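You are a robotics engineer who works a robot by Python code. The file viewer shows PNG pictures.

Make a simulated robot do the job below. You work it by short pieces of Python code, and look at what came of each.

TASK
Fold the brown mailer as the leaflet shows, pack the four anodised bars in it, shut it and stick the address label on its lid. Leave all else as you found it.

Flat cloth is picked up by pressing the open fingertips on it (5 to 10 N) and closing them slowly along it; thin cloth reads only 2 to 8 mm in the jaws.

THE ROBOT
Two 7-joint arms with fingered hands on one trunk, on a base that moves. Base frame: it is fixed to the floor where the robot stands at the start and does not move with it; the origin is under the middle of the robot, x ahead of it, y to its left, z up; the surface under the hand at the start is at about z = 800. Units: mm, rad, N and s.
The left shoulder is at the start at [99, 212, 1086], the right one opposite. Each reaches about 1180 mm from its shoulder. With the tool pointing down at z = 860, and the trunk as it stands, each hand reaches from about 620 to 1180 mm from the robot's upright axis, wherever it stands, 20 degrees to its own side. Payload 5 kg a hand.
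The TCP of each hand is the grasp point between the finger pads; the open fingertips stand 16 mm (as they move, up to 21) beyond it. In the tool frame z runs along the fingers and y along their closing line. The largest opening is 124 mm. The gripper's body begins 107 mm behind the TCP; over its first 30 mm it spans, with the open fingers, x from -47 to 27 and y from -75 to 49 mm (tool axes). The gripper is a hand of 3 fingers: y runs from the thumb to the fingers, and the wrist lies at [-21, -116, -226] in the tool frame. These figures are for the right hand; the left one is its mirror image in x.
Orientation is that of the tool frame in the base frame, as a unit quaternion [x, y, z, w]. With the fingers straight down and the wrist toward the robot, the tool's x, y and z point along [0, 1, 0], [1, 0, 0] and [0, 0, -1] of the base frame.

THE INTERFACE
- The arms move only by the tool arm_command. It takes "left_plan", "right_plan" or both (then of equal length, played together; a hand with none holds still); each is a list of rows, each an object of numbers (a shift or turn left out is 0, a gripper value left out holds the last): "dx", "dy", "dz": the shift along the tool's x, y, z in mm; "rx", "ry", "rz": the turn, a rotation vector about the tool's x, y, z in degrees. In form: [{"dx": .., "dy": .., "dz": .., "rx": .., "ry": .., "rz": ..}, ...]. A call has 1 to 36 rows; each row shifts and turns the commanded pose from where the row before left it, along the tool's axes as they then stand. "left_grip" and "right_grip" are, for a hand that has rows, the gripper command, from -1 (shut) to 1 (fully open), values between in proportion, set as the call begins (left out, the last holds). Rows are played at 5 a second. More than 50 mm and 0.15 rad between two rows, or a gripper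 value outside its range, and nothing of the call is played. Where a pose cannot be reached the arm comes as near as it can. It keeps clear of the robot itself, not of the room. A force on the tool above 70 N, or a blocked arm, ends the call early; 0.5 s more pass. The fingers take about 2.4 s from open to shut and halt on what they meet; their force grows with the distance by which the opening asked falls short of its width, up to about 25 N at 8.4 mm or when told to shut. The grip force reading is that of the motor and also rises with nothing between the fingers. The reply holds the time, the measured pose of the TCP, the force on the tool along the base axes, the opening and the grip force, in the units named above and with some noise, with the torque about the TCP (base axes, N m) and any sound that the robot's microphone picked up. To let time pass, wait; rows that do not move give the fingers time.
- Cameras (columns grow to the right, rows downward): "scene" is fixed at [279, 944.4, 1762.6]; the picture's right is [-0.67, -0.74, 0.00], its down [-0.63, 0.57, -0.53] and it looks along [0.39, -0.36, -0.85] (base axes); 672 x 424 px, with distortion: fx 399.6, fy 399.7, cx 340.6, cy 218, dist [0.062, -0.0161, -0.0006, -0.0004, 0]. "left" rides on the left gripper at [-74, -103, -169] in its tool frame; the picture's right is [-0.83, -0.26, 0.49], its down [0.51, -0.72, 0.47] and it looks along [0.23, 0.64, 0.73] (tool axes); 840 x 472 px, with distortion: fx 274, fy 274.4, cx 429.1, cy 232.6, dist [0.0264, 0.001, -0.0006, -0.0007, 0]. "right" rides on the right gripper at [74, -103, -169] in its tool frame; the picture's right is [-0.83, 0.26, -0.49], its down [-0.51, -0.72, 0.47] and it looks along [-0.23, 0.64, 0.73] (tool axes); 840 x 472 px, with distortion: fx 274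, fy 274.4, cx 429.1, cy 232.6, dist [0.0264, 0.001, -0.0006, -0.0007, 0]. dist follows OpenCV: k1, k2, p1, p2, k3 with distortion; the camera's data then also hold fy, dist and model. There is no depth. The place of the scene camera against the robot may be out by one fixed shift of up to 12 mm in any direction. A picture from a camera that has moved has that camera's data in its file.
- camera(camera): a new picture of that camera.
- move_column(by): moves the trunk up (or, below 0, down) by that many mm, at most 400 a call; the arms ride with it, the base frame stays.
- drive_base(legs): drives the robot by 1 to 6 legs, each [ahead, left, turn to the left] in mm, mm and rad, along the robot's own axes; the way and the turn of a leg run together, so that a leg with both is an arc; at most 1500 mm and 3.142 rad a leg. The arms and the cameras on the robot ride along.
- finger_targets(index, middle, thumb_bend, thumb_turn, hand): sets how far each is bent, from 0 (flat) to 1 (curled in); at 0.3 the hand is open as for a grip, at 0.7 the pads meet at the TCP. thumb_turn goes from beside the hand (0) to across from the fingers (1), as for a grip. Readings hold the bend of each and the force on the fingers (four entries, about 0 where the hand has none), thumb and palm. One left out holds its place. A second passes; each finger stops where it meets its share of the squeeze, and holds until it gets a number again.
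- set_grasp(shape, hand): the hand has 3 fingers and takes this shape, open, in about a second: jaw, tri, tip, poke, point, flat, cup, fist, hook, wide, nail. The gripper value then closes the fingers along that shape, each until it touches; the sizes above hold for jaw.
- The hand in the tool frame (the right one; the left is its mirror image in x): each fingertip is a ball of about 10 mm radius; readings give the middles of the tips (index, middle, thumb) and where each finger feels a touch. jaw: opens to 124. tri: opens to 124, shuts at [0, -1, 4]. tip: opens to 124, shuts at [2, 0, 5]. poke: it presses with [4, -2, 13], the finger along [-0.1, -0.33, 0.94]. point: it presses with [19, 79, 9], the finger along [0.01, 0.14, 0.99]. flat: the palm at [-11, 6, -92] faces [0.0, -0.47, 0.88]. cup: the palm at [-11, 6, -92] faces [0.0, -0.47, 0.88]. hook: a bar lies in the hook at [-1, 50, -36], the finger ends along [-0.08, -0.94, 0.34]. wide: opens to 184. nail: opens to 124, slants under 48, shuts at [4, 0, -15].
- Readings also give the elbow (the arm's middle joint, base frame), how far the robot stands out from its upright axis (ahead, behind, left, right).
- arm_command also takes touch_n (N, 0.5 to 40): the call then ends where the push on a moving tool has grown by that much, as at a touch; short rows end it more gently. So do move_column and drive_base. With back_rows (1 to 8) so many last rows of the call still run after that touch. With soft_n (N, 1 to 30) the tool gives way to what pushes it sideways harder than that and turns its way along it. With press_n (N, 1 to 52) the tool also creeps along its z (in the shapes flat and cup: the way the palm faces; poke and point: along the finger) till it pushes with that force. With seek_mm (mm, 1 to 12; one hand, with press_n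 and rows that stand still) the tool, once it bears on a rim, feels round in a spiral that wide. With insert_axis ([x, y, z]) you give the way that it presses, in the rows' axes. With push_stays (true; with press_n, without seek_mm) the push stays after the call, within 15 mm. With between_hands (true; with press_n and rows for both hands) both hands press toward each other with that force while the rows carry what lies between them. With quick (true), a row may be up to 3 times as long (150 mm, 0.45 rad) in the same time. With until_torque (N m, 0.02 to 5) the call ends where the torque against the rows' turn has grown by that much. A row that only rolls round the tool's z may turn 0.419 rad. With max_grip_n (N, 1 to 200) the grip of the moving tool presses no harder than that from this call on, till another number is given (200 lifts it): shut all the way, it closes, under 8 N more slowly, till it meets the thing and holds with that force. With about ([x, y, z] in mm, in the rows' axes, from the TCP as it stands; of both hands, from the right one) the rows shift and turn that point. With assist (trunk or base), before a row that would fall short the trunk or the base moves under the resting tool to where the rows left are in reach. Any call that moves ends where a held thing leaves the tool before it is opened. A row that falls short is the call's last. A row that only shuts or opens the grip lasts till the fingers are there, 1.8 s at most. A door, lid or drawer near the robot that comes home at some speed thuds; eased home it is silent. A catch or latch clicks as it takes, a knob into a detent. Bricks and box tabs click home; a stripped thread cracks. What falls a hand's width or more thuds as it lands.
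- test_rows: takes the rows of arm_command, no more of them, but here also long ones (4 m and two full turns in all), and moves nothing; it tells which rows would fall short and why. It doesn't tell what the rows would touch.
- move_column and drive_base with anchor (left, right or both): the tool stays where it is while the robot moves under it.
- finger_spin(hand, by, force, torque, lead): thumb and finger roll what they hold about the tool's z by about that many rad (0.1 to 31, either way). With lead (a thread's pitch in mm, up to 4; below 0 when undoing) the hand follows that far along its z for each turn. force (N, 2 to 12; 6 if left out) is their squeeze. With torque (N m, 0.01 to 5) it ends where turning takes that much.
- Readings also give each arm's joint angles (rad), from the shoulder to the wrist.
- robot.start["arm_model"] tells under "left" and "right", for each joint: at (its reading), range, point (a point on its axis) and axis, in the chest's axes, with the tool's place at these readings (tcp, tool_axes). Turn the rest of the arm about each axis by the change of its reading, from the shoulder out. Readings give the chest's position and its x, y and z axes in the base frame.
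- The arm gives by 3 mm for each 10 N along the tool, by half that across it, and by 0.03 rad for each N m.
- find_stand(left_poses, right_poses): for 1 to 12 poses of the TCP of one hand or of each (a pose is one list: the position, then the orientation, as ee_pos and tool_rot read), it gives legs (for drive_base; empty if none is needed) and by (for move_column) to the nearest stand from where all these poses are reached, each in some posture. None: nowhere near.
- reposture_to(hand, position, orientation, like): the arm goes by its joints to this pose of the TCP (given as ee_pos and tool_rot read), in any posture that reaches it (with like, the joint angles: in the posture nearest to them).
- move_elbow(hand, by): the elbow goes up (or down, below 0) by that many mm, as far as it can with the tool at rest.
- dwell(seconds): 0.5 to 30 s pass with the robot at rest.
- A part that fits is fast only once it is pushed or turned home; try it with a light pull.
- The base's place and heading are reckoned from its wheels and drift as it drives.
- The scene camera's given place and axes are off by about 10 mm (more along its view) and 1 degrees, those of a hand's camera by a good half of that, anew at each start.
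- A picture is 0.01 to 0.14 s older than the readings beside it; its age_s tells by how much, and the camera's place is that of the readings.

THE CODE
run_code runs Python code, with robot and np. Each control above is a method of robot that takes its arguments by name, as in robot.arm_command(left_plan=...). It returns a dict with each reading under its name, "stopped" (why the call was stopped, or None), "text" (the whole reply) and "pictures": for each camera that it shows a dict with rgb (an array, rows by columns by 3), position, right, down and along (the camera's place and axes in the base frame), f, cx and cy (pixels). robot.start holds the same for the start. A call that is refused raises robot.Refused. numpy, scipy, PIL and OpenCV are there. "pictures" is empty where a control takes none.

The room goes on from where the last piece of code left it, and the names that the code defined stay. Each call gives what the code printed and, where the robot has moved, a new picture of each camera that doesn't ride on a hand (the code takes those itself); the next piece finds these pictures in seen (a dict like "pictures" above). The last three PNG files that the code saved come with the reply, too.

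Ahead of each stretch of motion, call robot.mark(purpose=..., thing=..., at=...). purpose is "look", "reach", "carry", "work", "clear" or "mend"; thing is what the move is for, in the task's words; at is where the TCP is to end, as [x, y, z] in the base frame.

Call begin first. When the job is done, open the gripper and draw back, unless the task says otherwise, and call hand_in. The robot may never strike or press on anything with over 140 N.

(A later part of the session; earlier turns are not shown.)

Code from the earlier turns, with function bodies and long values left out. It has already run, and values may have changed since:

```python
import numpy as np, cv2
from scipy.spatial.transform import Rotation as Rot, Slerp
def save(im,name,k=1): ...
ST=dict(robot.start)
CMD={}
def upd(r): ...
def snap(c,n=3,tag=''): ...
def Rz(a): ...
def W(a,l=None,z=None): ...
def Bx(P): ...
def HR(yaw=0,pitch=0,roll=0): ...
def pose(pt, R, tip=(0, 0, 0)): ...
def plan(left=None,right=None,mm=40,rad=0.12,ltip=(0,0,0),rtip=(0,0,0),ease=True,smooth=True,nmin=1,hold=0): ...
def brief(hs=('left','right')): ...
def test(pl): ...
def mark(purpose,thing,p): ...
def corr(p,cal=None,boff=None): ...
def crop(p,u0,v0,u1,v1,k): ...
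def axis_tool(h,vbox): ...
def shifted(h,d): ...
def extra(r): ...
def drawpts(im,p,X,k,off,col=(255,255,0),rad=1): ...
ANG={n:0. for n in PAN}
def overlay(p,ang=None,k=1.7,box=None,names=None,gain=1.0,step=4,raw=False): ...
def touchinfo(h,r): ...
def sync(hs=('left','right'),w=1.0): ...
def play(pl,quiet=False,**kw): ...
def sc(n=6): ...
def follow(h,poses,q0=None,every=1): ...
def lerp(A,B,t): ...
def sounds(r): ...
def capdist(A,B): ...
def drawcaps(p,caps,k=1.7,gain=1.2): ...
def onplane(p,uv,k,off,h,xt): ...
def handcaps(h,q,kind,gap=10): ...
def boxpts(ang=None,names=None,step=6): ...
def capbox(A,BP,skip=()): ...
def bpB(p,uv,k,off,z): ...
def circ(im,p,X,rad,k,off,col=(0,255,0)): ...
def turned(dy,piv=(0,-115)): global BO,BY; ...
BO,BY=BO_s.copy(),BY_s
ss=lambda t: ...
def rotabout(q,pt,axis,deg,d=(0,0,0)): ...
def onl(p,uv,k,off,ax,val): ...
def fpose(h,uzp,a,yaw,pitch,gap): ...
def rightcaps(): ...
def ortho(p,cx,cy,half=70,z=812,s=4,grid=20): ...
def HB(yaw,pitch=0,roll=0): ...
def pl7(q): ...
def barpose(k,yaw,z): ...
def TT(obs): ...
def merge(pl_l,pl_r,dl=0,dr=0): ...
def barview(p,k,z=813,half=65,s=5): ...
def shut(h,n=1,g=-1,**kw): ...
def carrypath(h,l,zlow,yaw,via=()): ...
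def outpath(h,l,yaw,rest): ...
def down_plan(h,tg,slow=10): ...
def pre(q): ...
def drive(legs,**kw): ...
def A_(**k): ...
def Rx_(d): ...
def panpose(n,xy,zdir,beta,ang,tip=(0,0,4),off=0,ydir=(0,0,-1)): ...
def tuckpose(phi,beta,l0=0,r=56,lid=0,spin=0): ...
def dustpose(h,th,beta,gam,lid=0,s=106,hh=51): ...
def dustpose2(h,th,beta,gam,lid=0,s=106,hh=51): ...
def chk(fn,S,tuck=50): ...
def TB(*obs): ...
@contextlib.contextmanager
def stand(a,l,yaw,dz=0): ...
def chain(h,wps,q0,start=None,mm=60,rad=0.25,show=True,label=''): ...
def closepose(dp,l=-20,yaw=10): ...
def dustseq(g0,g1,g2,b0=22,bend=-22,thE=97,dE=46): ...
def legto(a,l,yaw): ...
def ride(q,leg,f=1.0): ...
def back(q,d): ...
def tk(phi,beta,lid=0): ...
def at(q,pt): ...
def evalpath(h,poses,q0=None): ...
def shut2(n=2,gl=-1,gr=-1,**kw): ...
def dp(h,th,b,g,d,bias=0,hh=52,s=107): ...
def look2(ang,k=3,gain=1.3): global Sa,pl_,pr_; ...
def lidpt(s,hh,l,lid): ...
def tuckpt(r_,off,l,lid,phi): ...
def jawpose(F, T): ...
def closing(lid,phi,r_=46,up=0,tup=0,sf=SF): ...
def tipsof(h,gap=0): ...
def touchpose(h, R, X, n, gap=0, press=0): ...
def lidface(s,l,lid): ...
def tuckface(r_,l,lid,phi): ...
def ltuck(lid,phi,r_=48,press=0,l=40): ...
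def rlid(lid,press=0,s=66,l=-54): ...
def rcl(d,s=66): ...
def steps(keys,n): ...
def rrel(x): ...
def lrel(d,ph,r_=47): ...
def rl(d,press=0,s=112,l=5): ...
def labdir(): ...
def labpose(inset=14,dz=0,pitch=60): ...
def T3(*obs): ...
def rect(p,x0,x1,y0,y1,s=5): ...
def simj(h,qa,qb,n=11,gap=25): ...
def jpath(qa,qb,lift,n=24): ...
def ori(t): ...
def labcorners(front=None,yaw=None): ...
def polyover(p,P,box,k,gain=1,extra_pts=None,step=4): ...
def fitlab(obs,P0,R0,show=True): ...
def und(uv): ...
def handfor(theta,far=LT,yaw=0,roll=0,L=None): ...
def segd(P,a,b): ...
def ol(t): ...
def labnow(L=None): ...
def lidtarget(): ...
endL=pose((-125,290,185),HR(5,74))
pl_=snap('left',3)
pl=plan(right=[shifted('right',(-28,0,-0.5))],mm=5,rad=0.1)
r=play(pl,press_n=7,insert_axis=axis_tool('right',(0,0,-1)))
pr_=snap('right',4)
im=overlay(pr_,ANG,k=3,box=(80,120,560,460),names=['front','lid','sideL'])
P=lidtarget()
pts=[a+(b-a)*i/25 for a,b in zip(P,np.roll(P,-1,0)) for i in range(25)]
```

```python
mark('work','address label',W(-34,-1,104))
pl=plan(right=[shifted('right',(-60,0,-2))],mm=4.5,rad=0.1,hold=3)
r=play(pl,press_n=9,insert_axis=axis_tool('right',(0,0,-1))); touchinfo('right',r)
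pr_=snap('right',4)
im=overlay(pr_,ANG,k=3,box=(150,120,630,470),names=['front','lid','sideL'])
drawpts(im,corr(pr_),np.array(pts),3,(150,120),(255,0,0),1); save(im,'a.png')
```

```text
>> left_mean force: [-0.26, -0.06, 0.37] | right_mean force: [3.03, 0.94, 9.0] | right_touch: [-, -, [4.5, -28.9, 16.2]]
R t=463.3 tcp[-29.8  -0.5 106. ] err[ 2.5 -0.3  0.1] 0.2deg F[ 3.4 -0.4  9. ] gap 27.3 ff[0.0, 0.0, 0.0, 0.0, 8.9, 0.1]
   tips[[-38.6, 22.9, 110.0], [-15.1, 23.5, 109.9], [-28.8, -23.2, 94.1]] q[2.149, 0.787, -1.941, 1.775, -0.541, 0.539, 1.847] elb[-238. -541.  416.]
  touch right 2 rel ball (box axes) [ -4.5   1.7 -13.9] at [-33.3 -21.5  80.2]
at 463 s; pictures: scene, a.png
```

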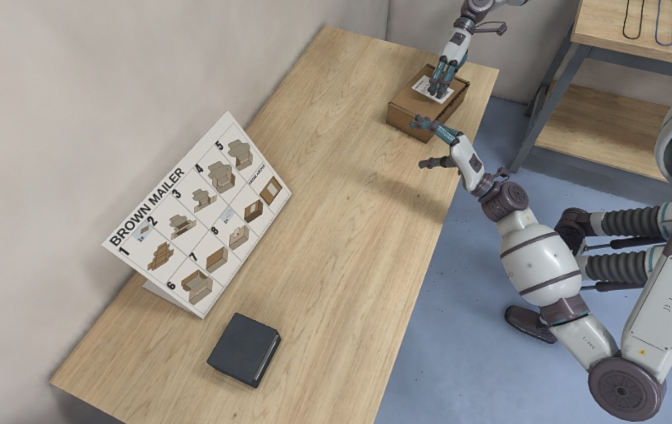

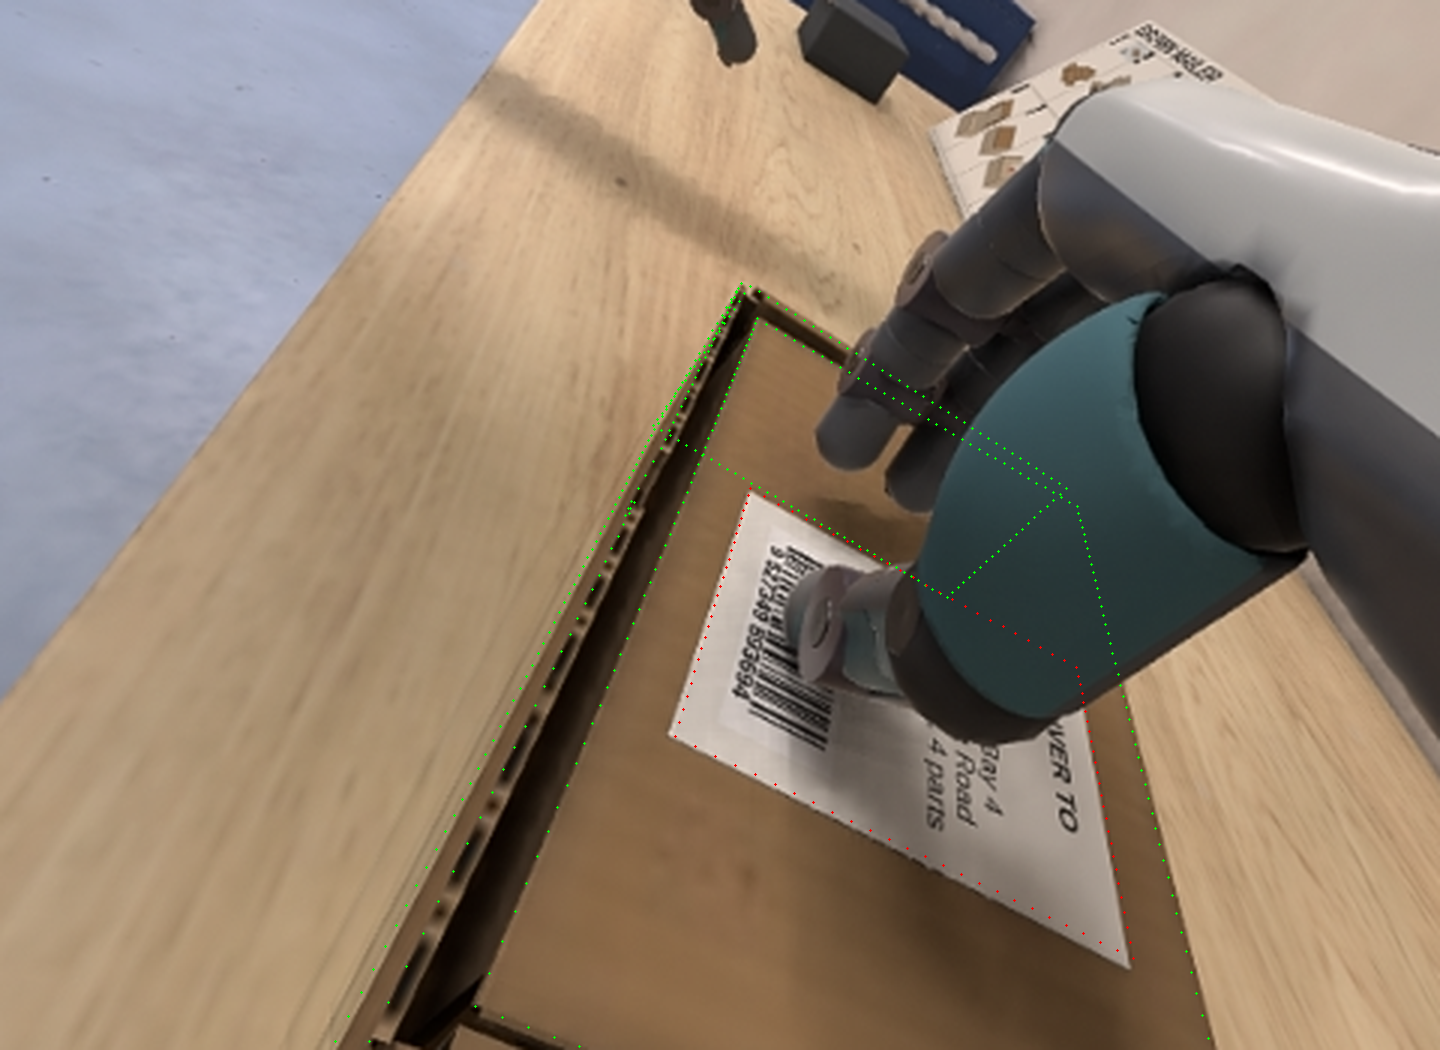

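```python
RQ=HR(90,10)
print((Rz(-BY)@RQ).round(2))
hov=pose((-1,-88,83.5+9),RQ)
w1=(W(-27,-8,134),lerp(CMD['right'],hov,0.2)[1]); w2=pose((-8,-74,128),RQ)
pl=plan(right=[w1,w2,hov],mm=14,rad=0.06)
print(len(pl['right']))
follow('right',pl['right'],every=4)
for i,q in enumerate(pl['right']):
    g=min(124,26+ (i+1)*0.2*52); T=tipsof('right',g); print(i,round(g),[Bx(q[0]+q[1]@t).round().tolist() for t in T[[0,2]]])
test(pl)
```

```text
[[-1.    0.    0.  ]
 [ 0.    0.98  0.17]
 [ 0.    0.17 -0.98]]
12
   0 [ 2.16  0.78 -1.95  1.77 -0.55  0.54  1.86] err 0.0 margin 0.62 elbow [-237. -537.  420.] wrist [  -2. -190.  277.]
   4 [ 2.29  0.79 -2.04  1.78 -0.6   0.58  1.97] err 0.0 margin 0.52 elbow [-244. -540.  465.] wrist [   4. -203.  319.]
   8 [ 2.35  0.8  -2.11  1.75 -0.65  0.64  2.  ] err 0.0 margin 0.45 elbow [-253. -548.  480.] wrist [  16. -233.  323.]
   11 [ 2.3   0.81 -2.11  1.73 -0.65  0.63  1.96] err 0.0 margin 0.46 elbow [-250. -549.  463.] wrist [  20. -241.  294.]
0 36 [[-40.0, 27.0, 116.0], [-29.0, -25.0, 95.0]]
1 47 [[-39.0, 31.0, 128.0], [-28.0, -32.0, 104.0]]
2 57 [[-37.0, 32.0, 142.0], [-26.0, -41.0, 116.0]]
3 68 [[-33.0, 25.0, 143.0], [-23.0, -59.0, 117.0]]
4 78 [[-30.0, 17.0, 142.0], [-19.0, -78.0, 116.0]]
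5 88 [[-26.0, 9.0, 141.0], [-16.0, -96.0, 115.0]]
6 99 [[-22.0, 2.0, 140.0], [-13.0, -115.0, 114.0]]
7 109 [[-18.0, -6.0, 137.0], [-9.0, -133.0, 113.0]]
8 120 [[-14.0, -10.0, 129.0], [-5.0, -148.0, 105.0]]
9 124 [[-12.0, -12.0, 117.0], [-3.0, -155.0, 92.0]]
10 124 [[-10.0, -15.0, 107.0], [-2.0, -157.0, 82.0]]
11 124 [[-9.0, -16.0, 101.0], [-1.0, -159.0, 76.0]]
test: every row is in reach
right fingertips at the last pose, as now bent (base frame): [[848.0, -21.0, 890.0], [871.0, -18.0, 889.0], [864.0, -67.0, 883.0]]
at 463 s; pictures: scene
```

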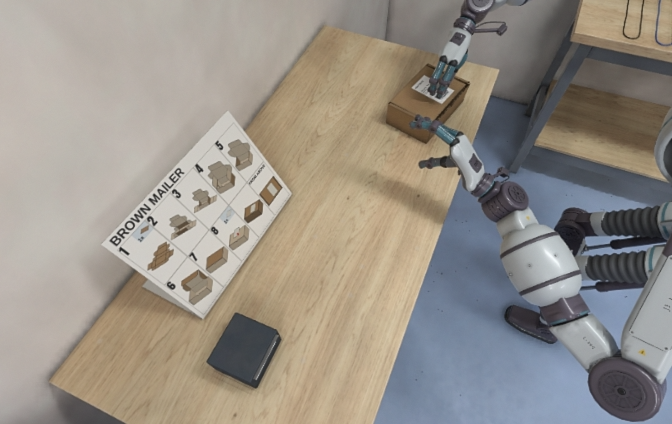

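```python
mark('work','address label',W(-1,-88,83))
r=play(pl,right_grip=1)
if not r['stopped']:
    pl=plan(right=[shifted('right',(0,0,-6))],mm=3,rad=0.1,ease=False,hold=7)
    r=play(pl,press_n=12,insert_axis=axis_tool('right',(0,0,-1))); touchinfo('right',r)
prA=snap('right',6); SA=sc(8)
im=overlay(prA,ANG,k=3,box=(150,100,630,450),names=['front','lid','sideL'])
drawpts(im,corr(prA),np.array(pts),3,(150,100),(255,0,0),1); save(im,'a.png')
```

```text
R t=466.1 tcp[ -3.9 -89.3  90.1] err[-2.9 -1.3 -2.4] 0.7deg F[-1.1  0.1  0. ] gap 117.6 ff[0.1, 0.1, 0.1, 0.0, 0.0, 0.0]
   tips[[-12.4, -18.6, 99.3], [11.4, -18.6, 97.8], [-3.2, -160.7, 75.3]] q[2.286, 0.815, -2.098, 1.73, -0.651, 0.637, 1.957] elb[-251. -552.  457.]
  >> left_mean force: [-0.15, 0.09, 0.01] | right_mean force: [-0.87, -3.86, 11.44] | right_touch: [-, [-21.2, 76.3, 15.2], -]
R t=468.3 tcp[ -5.4 -89.6  81.8] err[-3.  -0.9 -3.5] 2.0deg F[-2.1 -3.1 12.3] gap 117.3 ff[0.1, 12.6, 0.0, 0.1, 0.0, 0.0]
   tips[[-14.2, -19.2, 93.1], [10.2, -18.2, 92.1], [-5.5, -159.5, 64.6]] q[2.246, 0.829, -2.07, 1.724, -0.639, 0.625, 1.911] elb[-253. -555.  441.]
  touch right 1 rel ball (box axes) [ 5.2  6.6 -9.1] at [ 15.4 -11.7  83. ]
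at 470 s; pictures: scene, a.png
```

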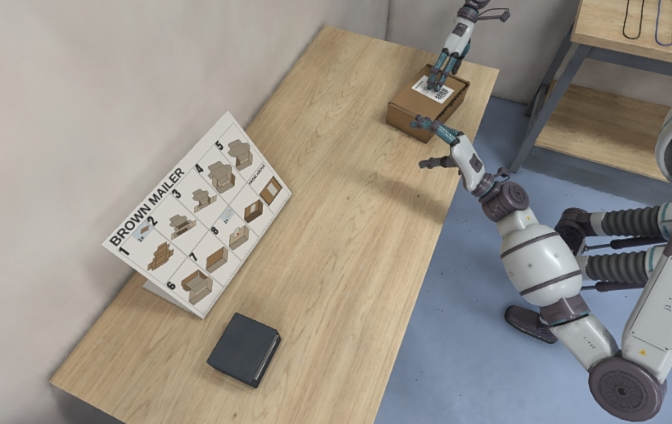

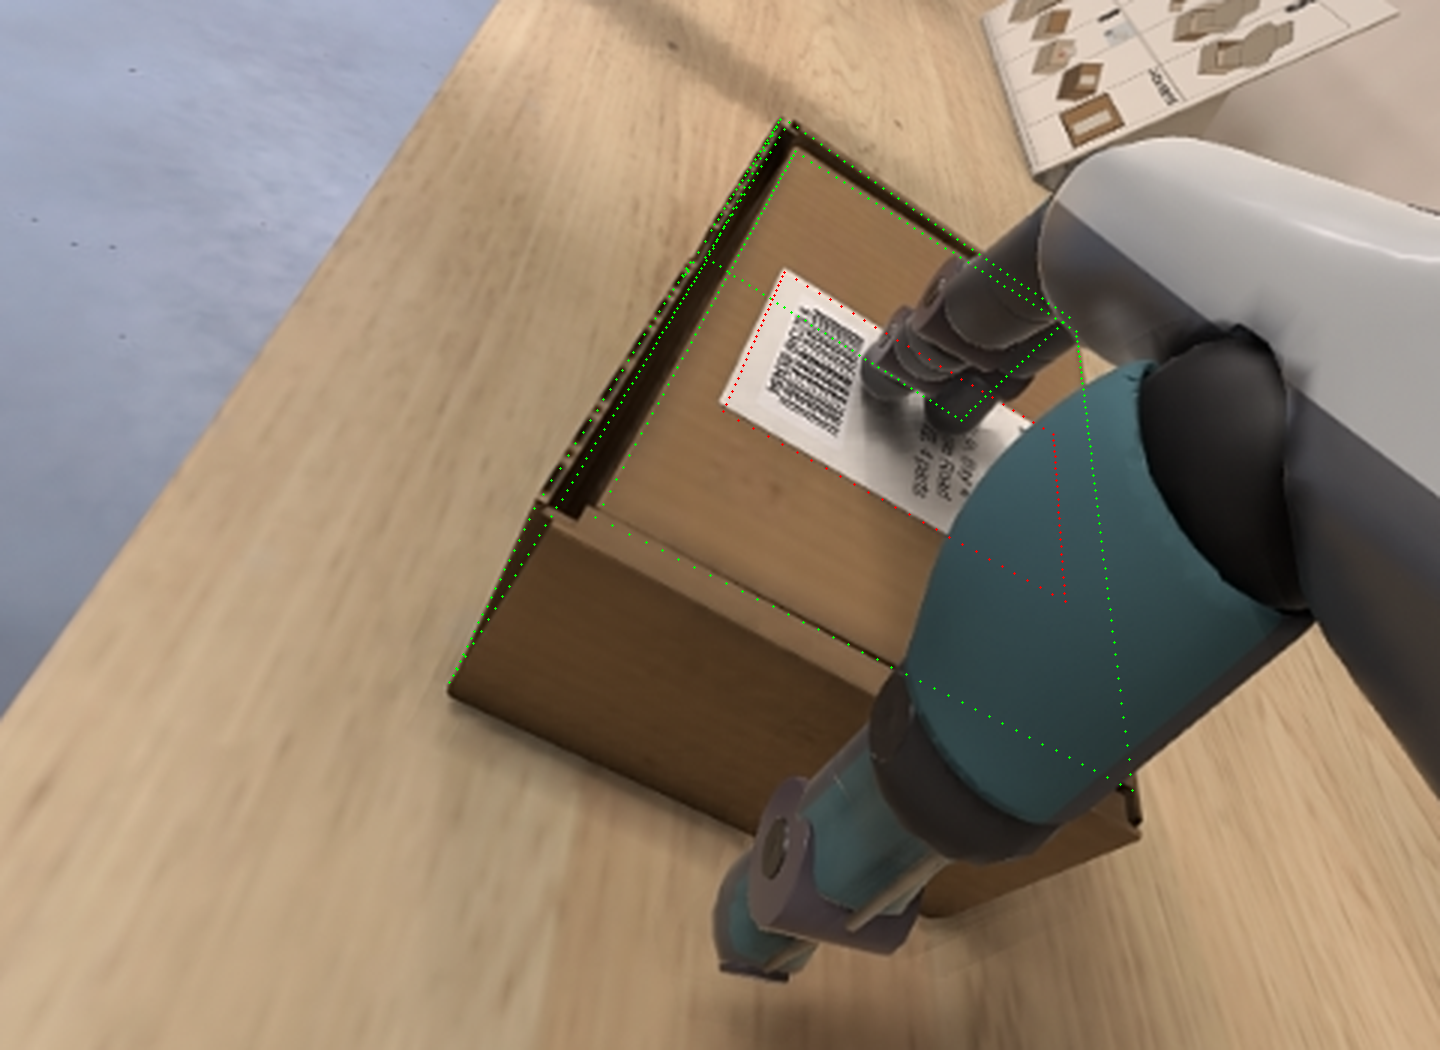

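```python
sync(['right'])
C0=W(10.2,-18.2,86)
q0=(CMD['right'][0]+np.array([0,0,2.5]),CMD['right'][1])
def rotq(q,C,deg):
    Rr=Rot.from_rotvec(Rz(BY)@np.array([1,0,0.])*np.radians(deg)).as_matrix(); return (C+Rr@(q[0]-C),Rr@q[1])
q1=rotq(q0,C0,14); print((Rz(-BY)@q1[1]).round(2),[Bx(q1[0]+q1[1]@t).round().tolist() for t in tipsof('right',118)])
mark('work','address label',q1[0])
rows=[lerp(CMD['right'],q0,1)]+[rotq(q0,C0,14*t) for t in (0.15,0.4,0.7,0.92,1)]+[q1]*2
r=play({'right':rows},press_n=2.5,insert_axis=axis_tool('right',(0,0,-1))); touchinfo('right',r)
prB=snap('right',6)
im=overlay(prB,ANG,k=3,box=(150,100,630,450),names=['front','lid','sideL'])
drawpts(im,corr(prB),np.array(pts),3,(150,100),(255,0,0),1); save(im,'a.png')
```

```text
[[-1.   -0.01  0.  ]
 [-0.    0.9   0.44]
 [-0.    0.44 -0.9 ]] [[-14.0, -21.0, 90.0], [11.0, -21.0, 90.0], [-5.0, -146.0, 30.0]]
  >> left_mean force: [-0.19, 0.13, 0.09] | right_mean force: [0.26, 0.2, 0.04]
R t=471.5 tcp[ -4.  -87.8  68.8] err[ 1.1 -2.5  5.1] 1.7deg F[ 0.4  0.  -0.1] gap 116.9 ff[0.0, 0.0, 0.0, 0.1, 0.1, 0.1]
   tips[[-12.4, -21.5, 95.0], [11.7, -20.2, 94.7], [-4.5, -152.4, 37.0]] q[2.025, 0.904, -1.869, 1.684, -0.463, 0.656, 1.665] elb[-275. -581.  376.]
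  no touch right
at 472 s; pictures: scene, a.png
```

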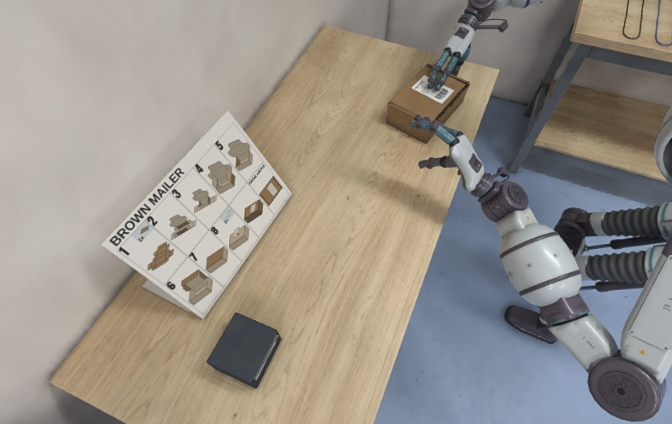

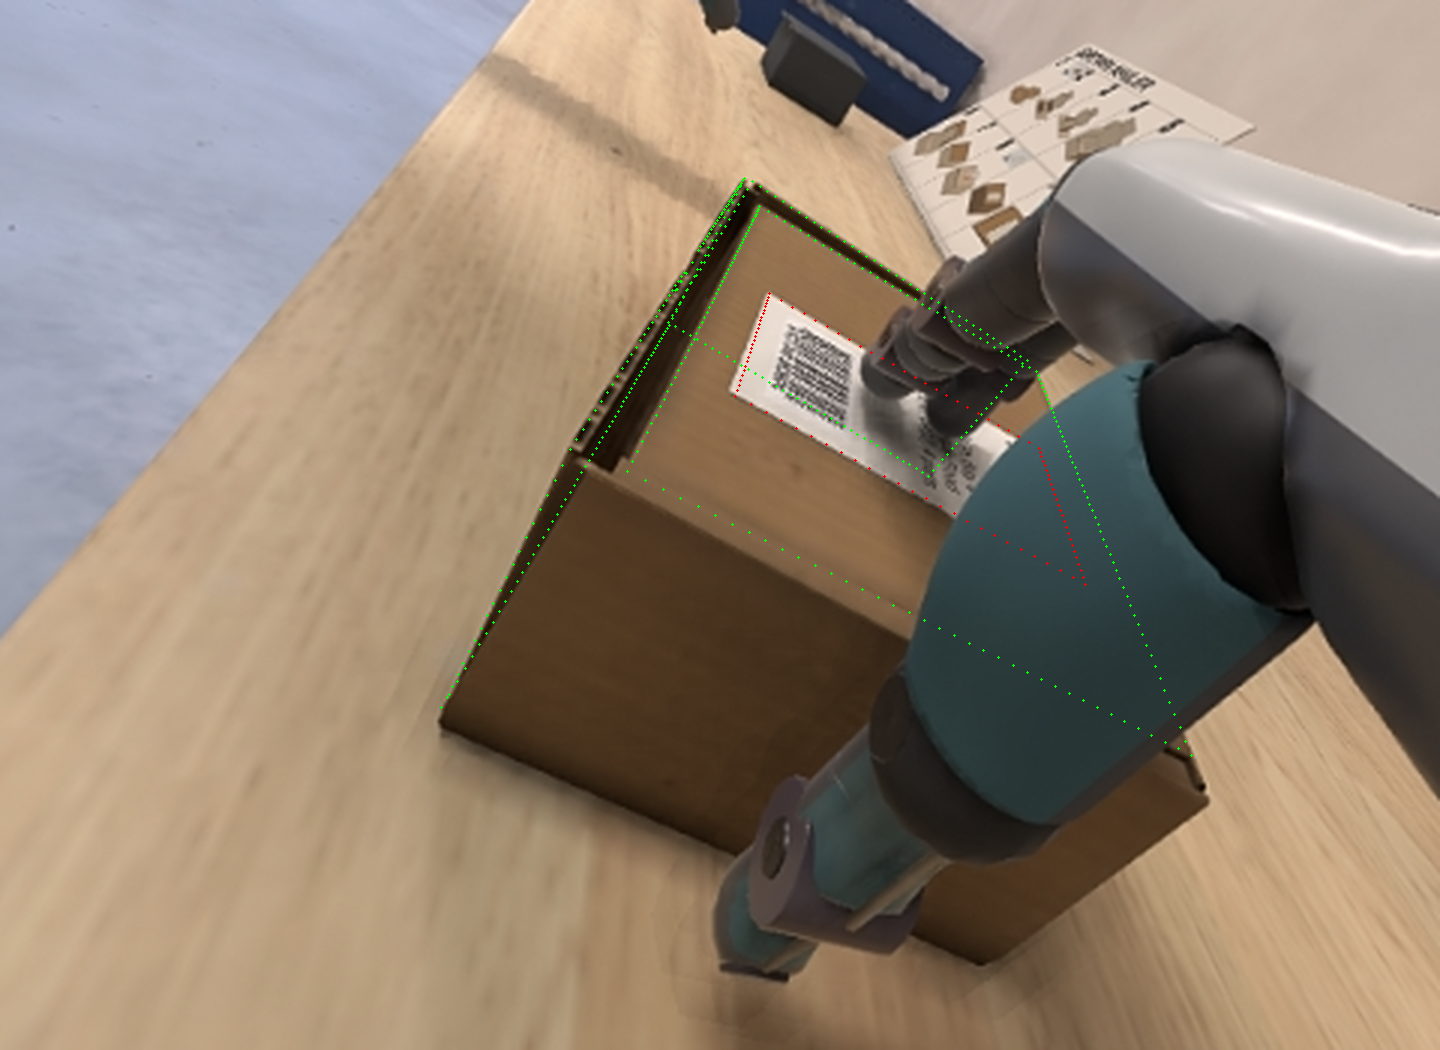

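```python
sync(['right'])
rows=[shifted('right',(0,0,-2))]*4+[shifted('right',(a_,0,-2)) for a_ in (1.5,3,4.5,6,7.5,9,9,9)]
r=play({'right':rows},press_n=2.5,insert_axis=axis_tool('right',(0,0,-1))); touchinfo('right',r)
prC=snap('right',6); SC=sc(8)
im=overlay(prC,ANG,k=4,box=(280,140,600,400),names=['front','lid','sideL'])
drawpts(im,corr(prC),np.array(pts),4,(280,140),(255,0,0),1); save(im,'a.png')
save(np.hstack([crop(SA,380,50,490,160,8),crop(SC,380,50,490,160,8)]),'b.png')
```

```text
>> left_mean force: [-0.23, -0.3, 0.18] | right_mean force: [-1.26, -0.56, 3.21] | right_touch: [-, [-19.3, 72.8, 15.2], -]
R t=476.4 tcp[  4.7 -85.6  64.4] err[-0.3  2.2 -2.4] 0.4deg F[-2.  -0.5  1.8] gap 116.7 ff[0.0, 2.8, 0.1, 0.0, 0.0, 0.0]
   tips[[-3.9, -19.5, 91.0], [20.3, -18.2, 90.7], [4.3, -150.0, 32.2]] q[2.009, 0.89, -1.854, 1.653, -0.452, 0.674, 1.646] elb[-268. -576.  373.]
  touch right 1 rel ball (box axes) [ 3.4  5.1 -9.7] at [ 23.7 -13.   81.1]
at 478 s; pictures: scene, a.png, b.png
```

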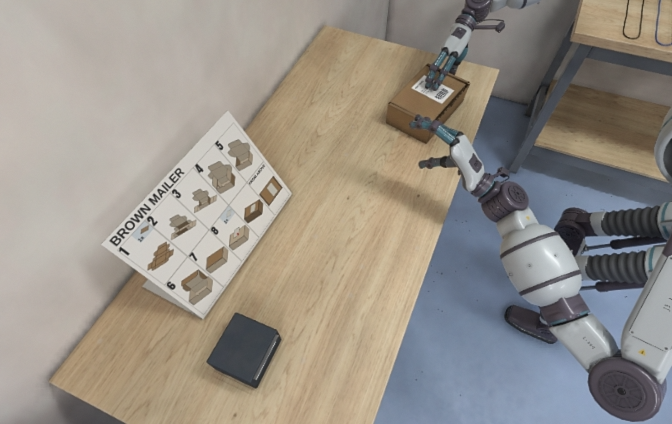

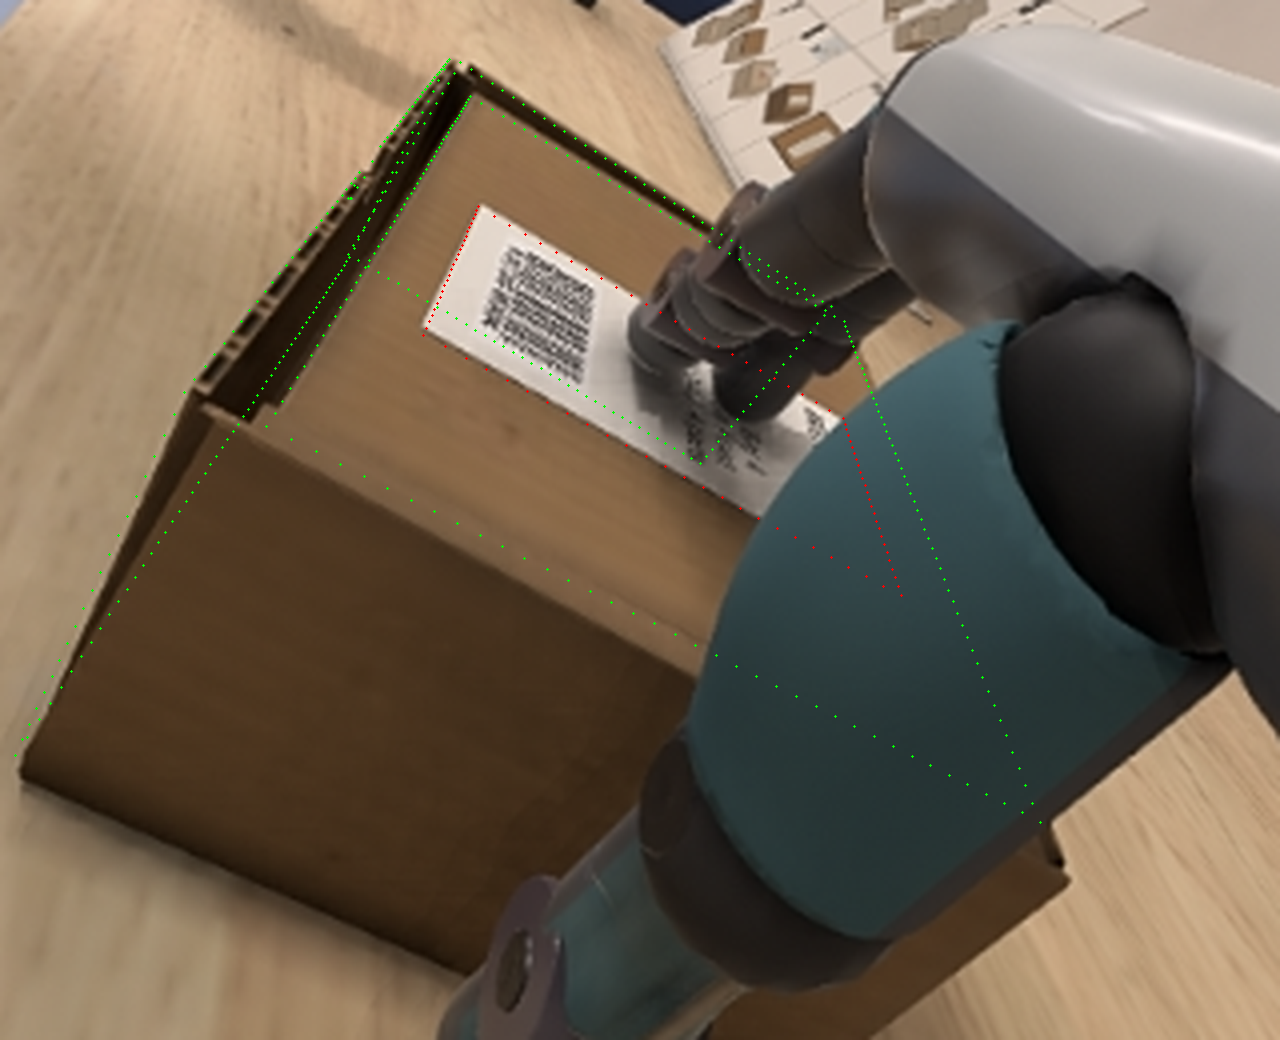

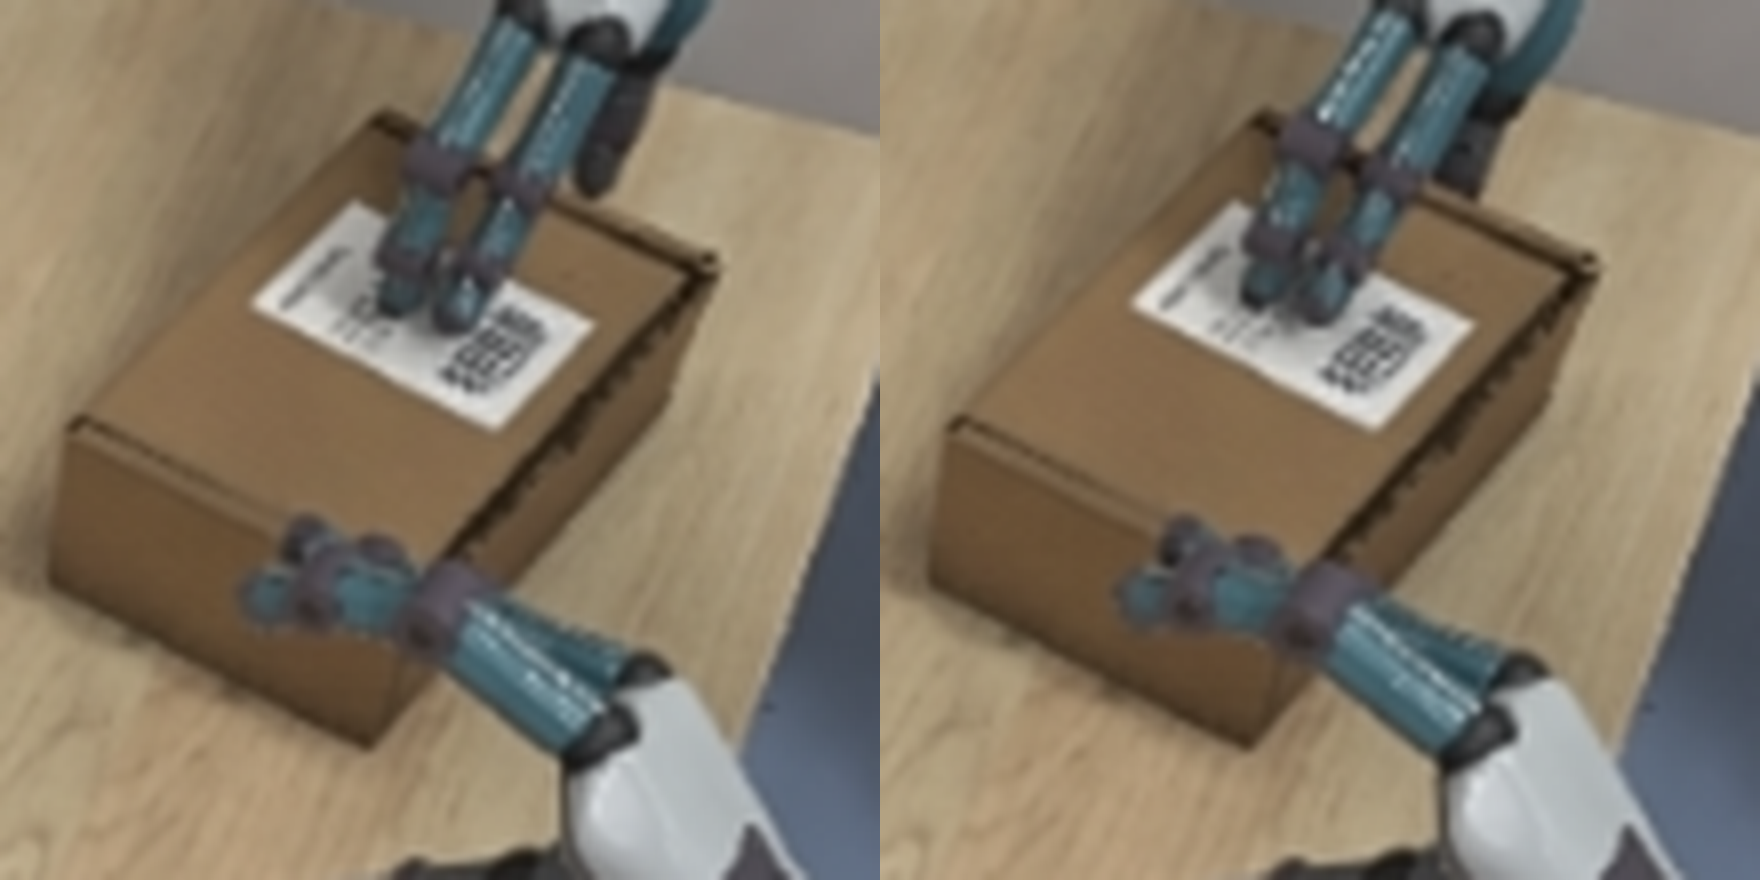

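```python
mark('work','address label',W(5,-92,55))
r=upd(robot.finger_targets(index=0.2,middle=0.2,hand='right')); extra(r); brief(['right']); print(ST['right_fingertips'],ST['right_bend'])
```

```text
>> left_mean force: [0.02, -0.09, 0.1] | right_mean force: [-0.04, 0.11, 0.13]
R t=479.2 tcp[  4.6 -86.3  64.9] err[-0.4 -0.9  1. ] 0.5deg F[-0.4 -1.1 -0.7] gap 137.0 ff[0.0, 0.0, 0.1, 0.1, 0.1, 0.0]
   tips[[-5.1, -13.9, 96.6], [20.2, -2.8, 101.2], [4.6, -151.9, 33.4]] q[2.012, 0.888, -1.861, 1.653, -0.457, 0.67, 1.655] elb[-271. -575.  374.]
[[9.8, 79.0, 1.1], [-15.5, 91.0, 1.3], [0.0, -72.8, 1.6]] [0.26, 0.21, 0.23, 0.97]
at 479 s; pictures: scene
```

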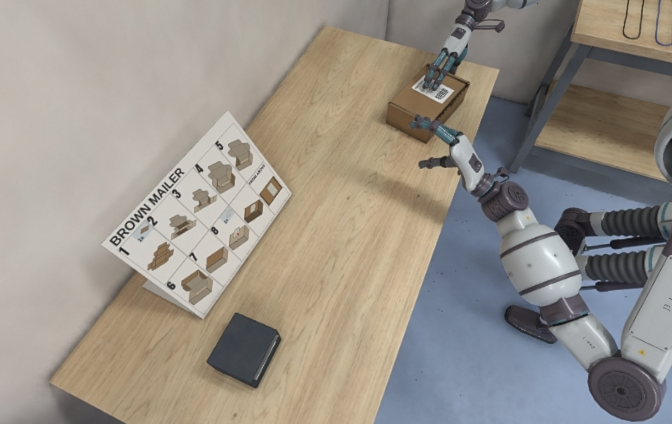

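```python
r=upd(robot.camera(camera='right')); print(ST['right_fingertips'],ST['right_bend']); brief(['right'])
pr_=snap('right',4); pl_=snap('left',4); Sa=sc(6)
save(crop(pr_,380,150,540,300,6),'a.png'); save(crop(pl_,690,130,840,330,5),'b.png')
```

```text
[[9.8, 79.0, 1.1], [-15.5, 91.0, 1.3], [0.0, -72.8, 1.6]] [0.26, 0.21, 0.23, 0.97]
R t=479.2 tcp[  4.6 -86.3  64.9] err[-0.4 -0.9  1. ] 0.5deg F[-0.4 -1.1 -0.7] gap 137.0 ff[0.0, 0.0, 0.1, 0.1, 0.1, 0.0]
   tips[[-5.1, -13.9, 96.6], [20.2, -2.8, 101.2], [4.6, -151.9, 33.4]] q[2.012, 0.888, -1.861, 1.653, -0.457, 0.67, 1.655] elb[-271. -575.  374.]
at 479 s; pictures: a.png, b.png
```

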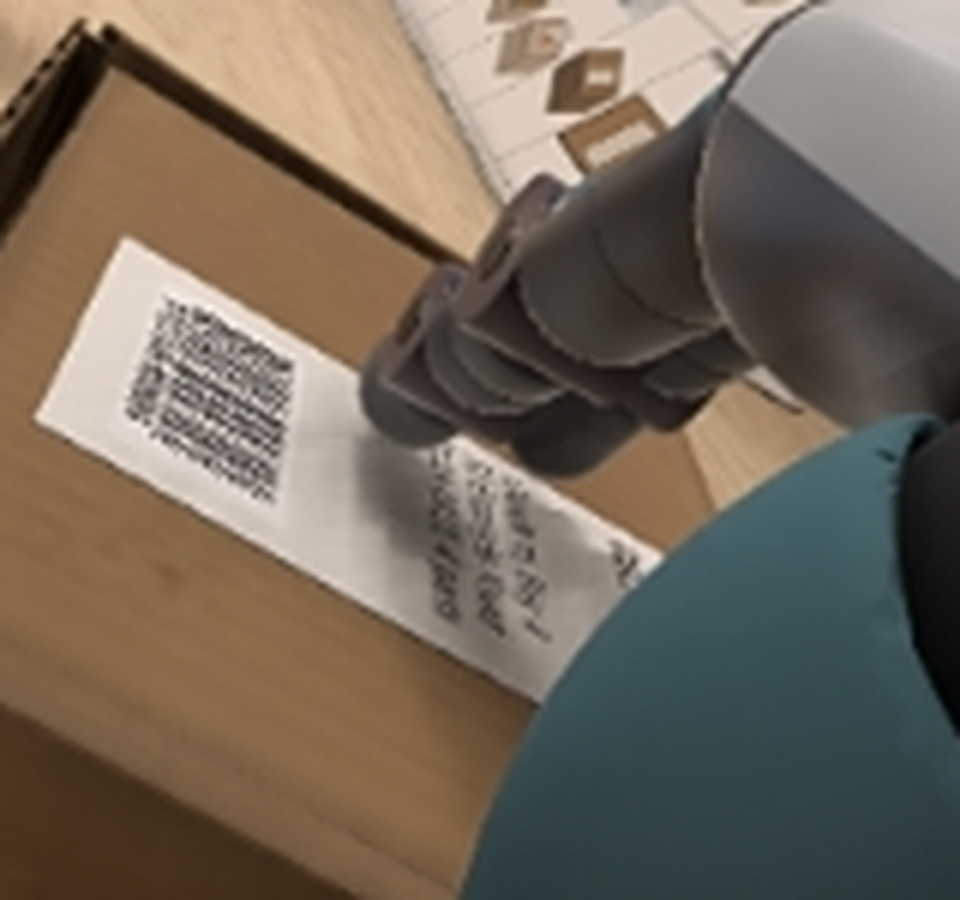

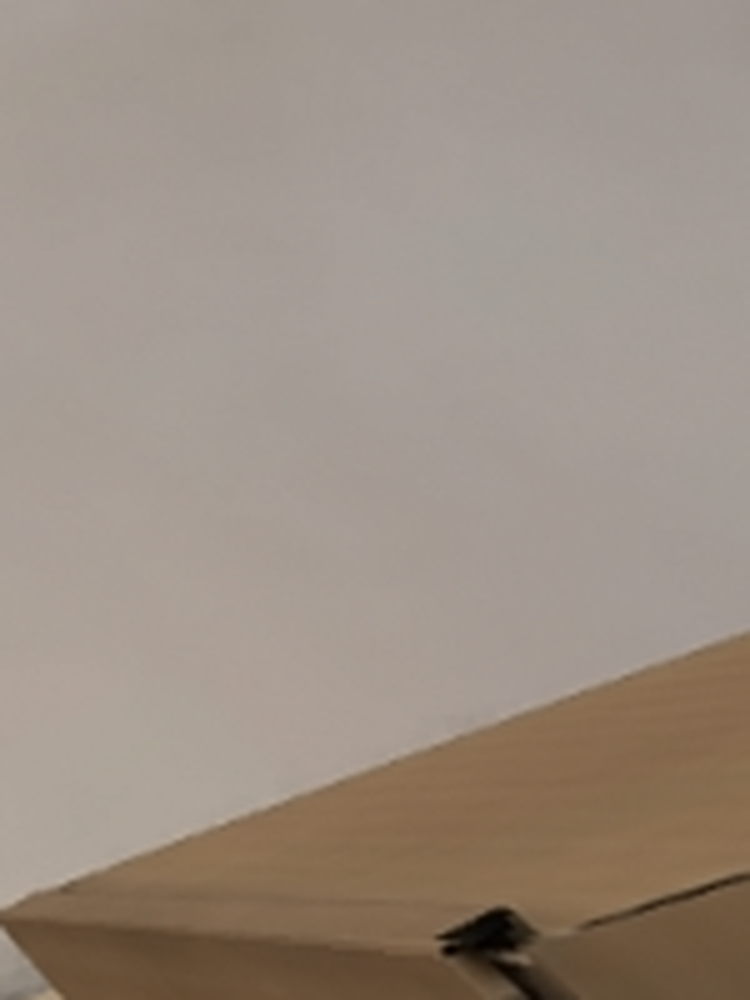

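```python
sync(['right'])
rows=[shifted('right',(0,0,-3))]+[shifted('right',(0,0,-5))]*4
r=play({'right':rows},press_n=2.5,insert_axis=axis_tool('right',(0,0,-1))); touchinfo('right',r); print(ST['right_bend'])
rows=[shifted('right',(a_,0,0)) for a_ in (1.5,3,4.5,6,7.5,9,9,9)]
r=play({'right':rows},press_n=2.5,insert_axis=axis_tool('right',(0,0,-1))); touchinfo('right',r)
prD=snap('right',6); SD=sc(8)
im=overlay(prD,ANG,k=4,box=(280,140,600,400),names=['front','lid','sideL'])
drawpts(im,corr(prD),np.array(pts),4,(280,140),(255,0,0),1); save(im,'a.png')
save(np.hstack([crop(SC,380,50,490,160,8),crop(SD,380,50,490,160,8)]),'b.png')
```

```text
>> left_mean force: [0.04, 0.01, 0.01] | right_mean force: [0.41, -0.04, 0.07]
R t=480.7 tcp[  4.3 -85.6  54.3] err[-0.4  0.5 -5.7] 0.2deg F[-0.   0.9  0.8] gap 142.4 ff[0.3, 0.0, 0.0, 0.0, 0.1, 0.1]
   tips[[-4.8, -9.9, 90.6], [20.5, -1.4, 92.5], [4.1, -151.2, 22.7]] q[1.995, 0.885, -1.855, 1.644, -0.456, 0.667, 1.639] elb[-272. -577.  367.]
  no touch right
[0.22, 0.2, 0.18, 0.98]
  >> left_mean force: [0.11, 0.19, -0.35] | right_mean force: [0.39, -0.37, 1.67] | right_touch: [-, [-15.7, 90.1, 8.5], -]
R t=482.9 tcp[ 12.9 -86.1  54.3] err[-0.5 -0.4  0.2] 0.3deg F[0.8 0.5 1.1] gap 147.4 ff[0.1, 1.9, 0.1, 0.0, 0.1, 0.0]
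   tips[[2.7, -7.9, 96.0], [29.8, -0.9, 92.1], [12.6, -151.6, 22.4]] q[1.986, 0.874, -1.847, 1.616, -0.447, 0.682, 1.628] elb[-269. -569.  364.]
  touch right 1 rel ball (box axes) [-1.1  0.1 -8. ] at [28.7 -0.7 84.1]
at 483 s; pictures: scene, a.png, b.png
```

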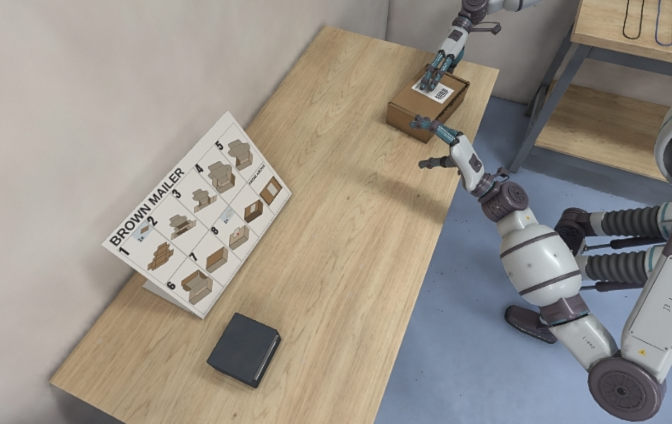

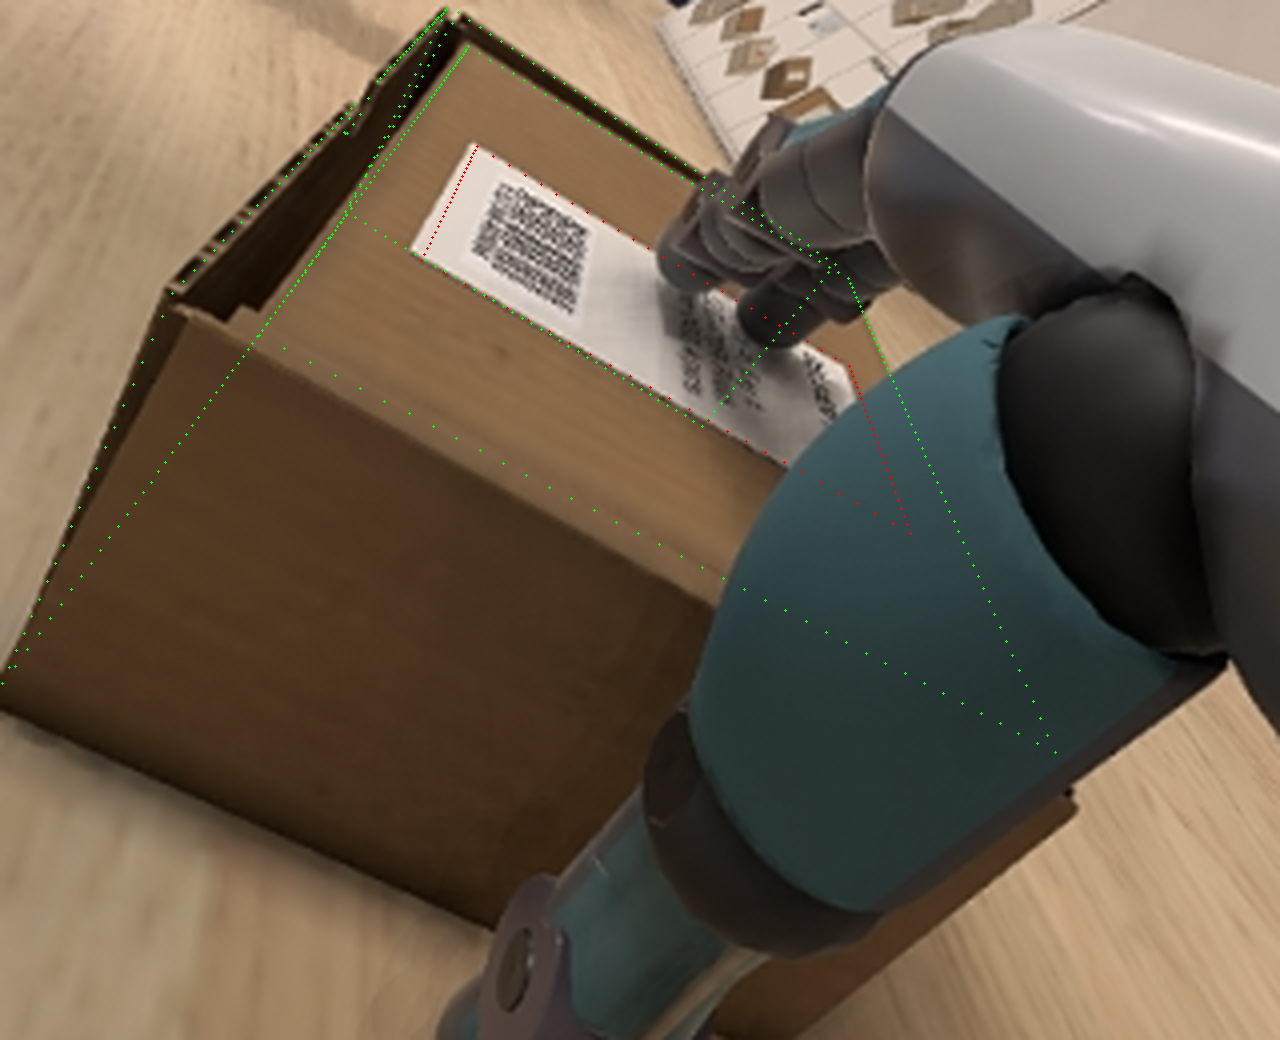

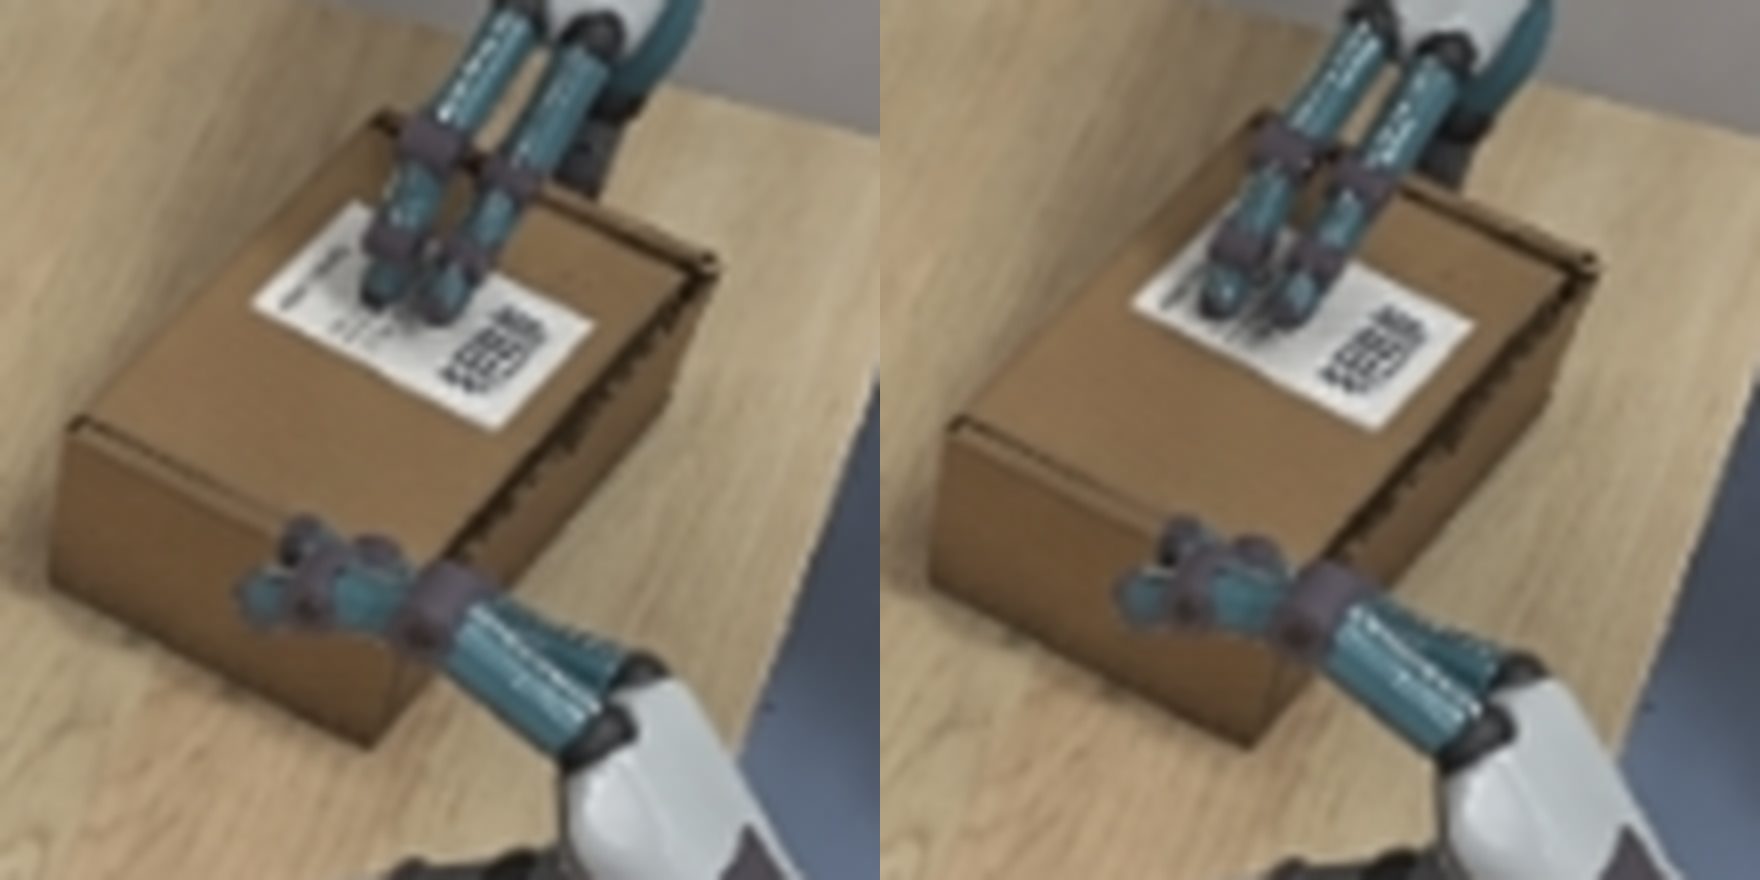

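```python
sync(['right'])
rows=[shifted('right',(a_,0,0)) for a_ in (0,1.5,3,4.5,6,7.5,9)]
r=play({'right':rows},press_n=2.5,insert_axis=axis_tool('right',(0,0,-1))); touchinfo('right',r)
prE=snap('right',6); SE=sc(8)
im=overlay(prE,ANG,k=4,box=(280,140,600,400),names=['front','lid','sideL'])
drawpts(im,corr(prE),np.array(pts),4,(280,140),(255,0,0),1); save(im,'a.png')
save(np.hstack([crop(SD,380,50,490,160,8),crop(SE,380,50,490,160,8)]),'b.png')
```

```text
>> right_touch: [[11.3, 81.1, 5.7], [-14.7, 90.1, 7.6], -]
R t=484.8 tcp[ 22.1 -86.3  54.4] err[ 0.3 -0.1  0.4] 0.5deg F[-1.2  0.8  3. ] gap 143.0 ff[1.4, 1.2, 0.1, 0.0, 0.1, 0.0]
   tips[[10.3, -10.0, 92.4], [35.5, -1.5, 93.0], [21.9, -151.3, 21.5]] q[1.979, 0.859, -1.836, 1.587, -0.442, 0.702, 1.62] elb[-263. -567.  362.]
  touch right 0 rel ball (box axes) [ 0.  -0.4 -9. ] at [ 10.3 -10.4  83.4]
  touch right 1 rel ball (box axes) [ 0.7  0.3 -7.7] at [36.3 -1.2 85.2]
at 485 s; pictures: scene, a.png, b.png
```

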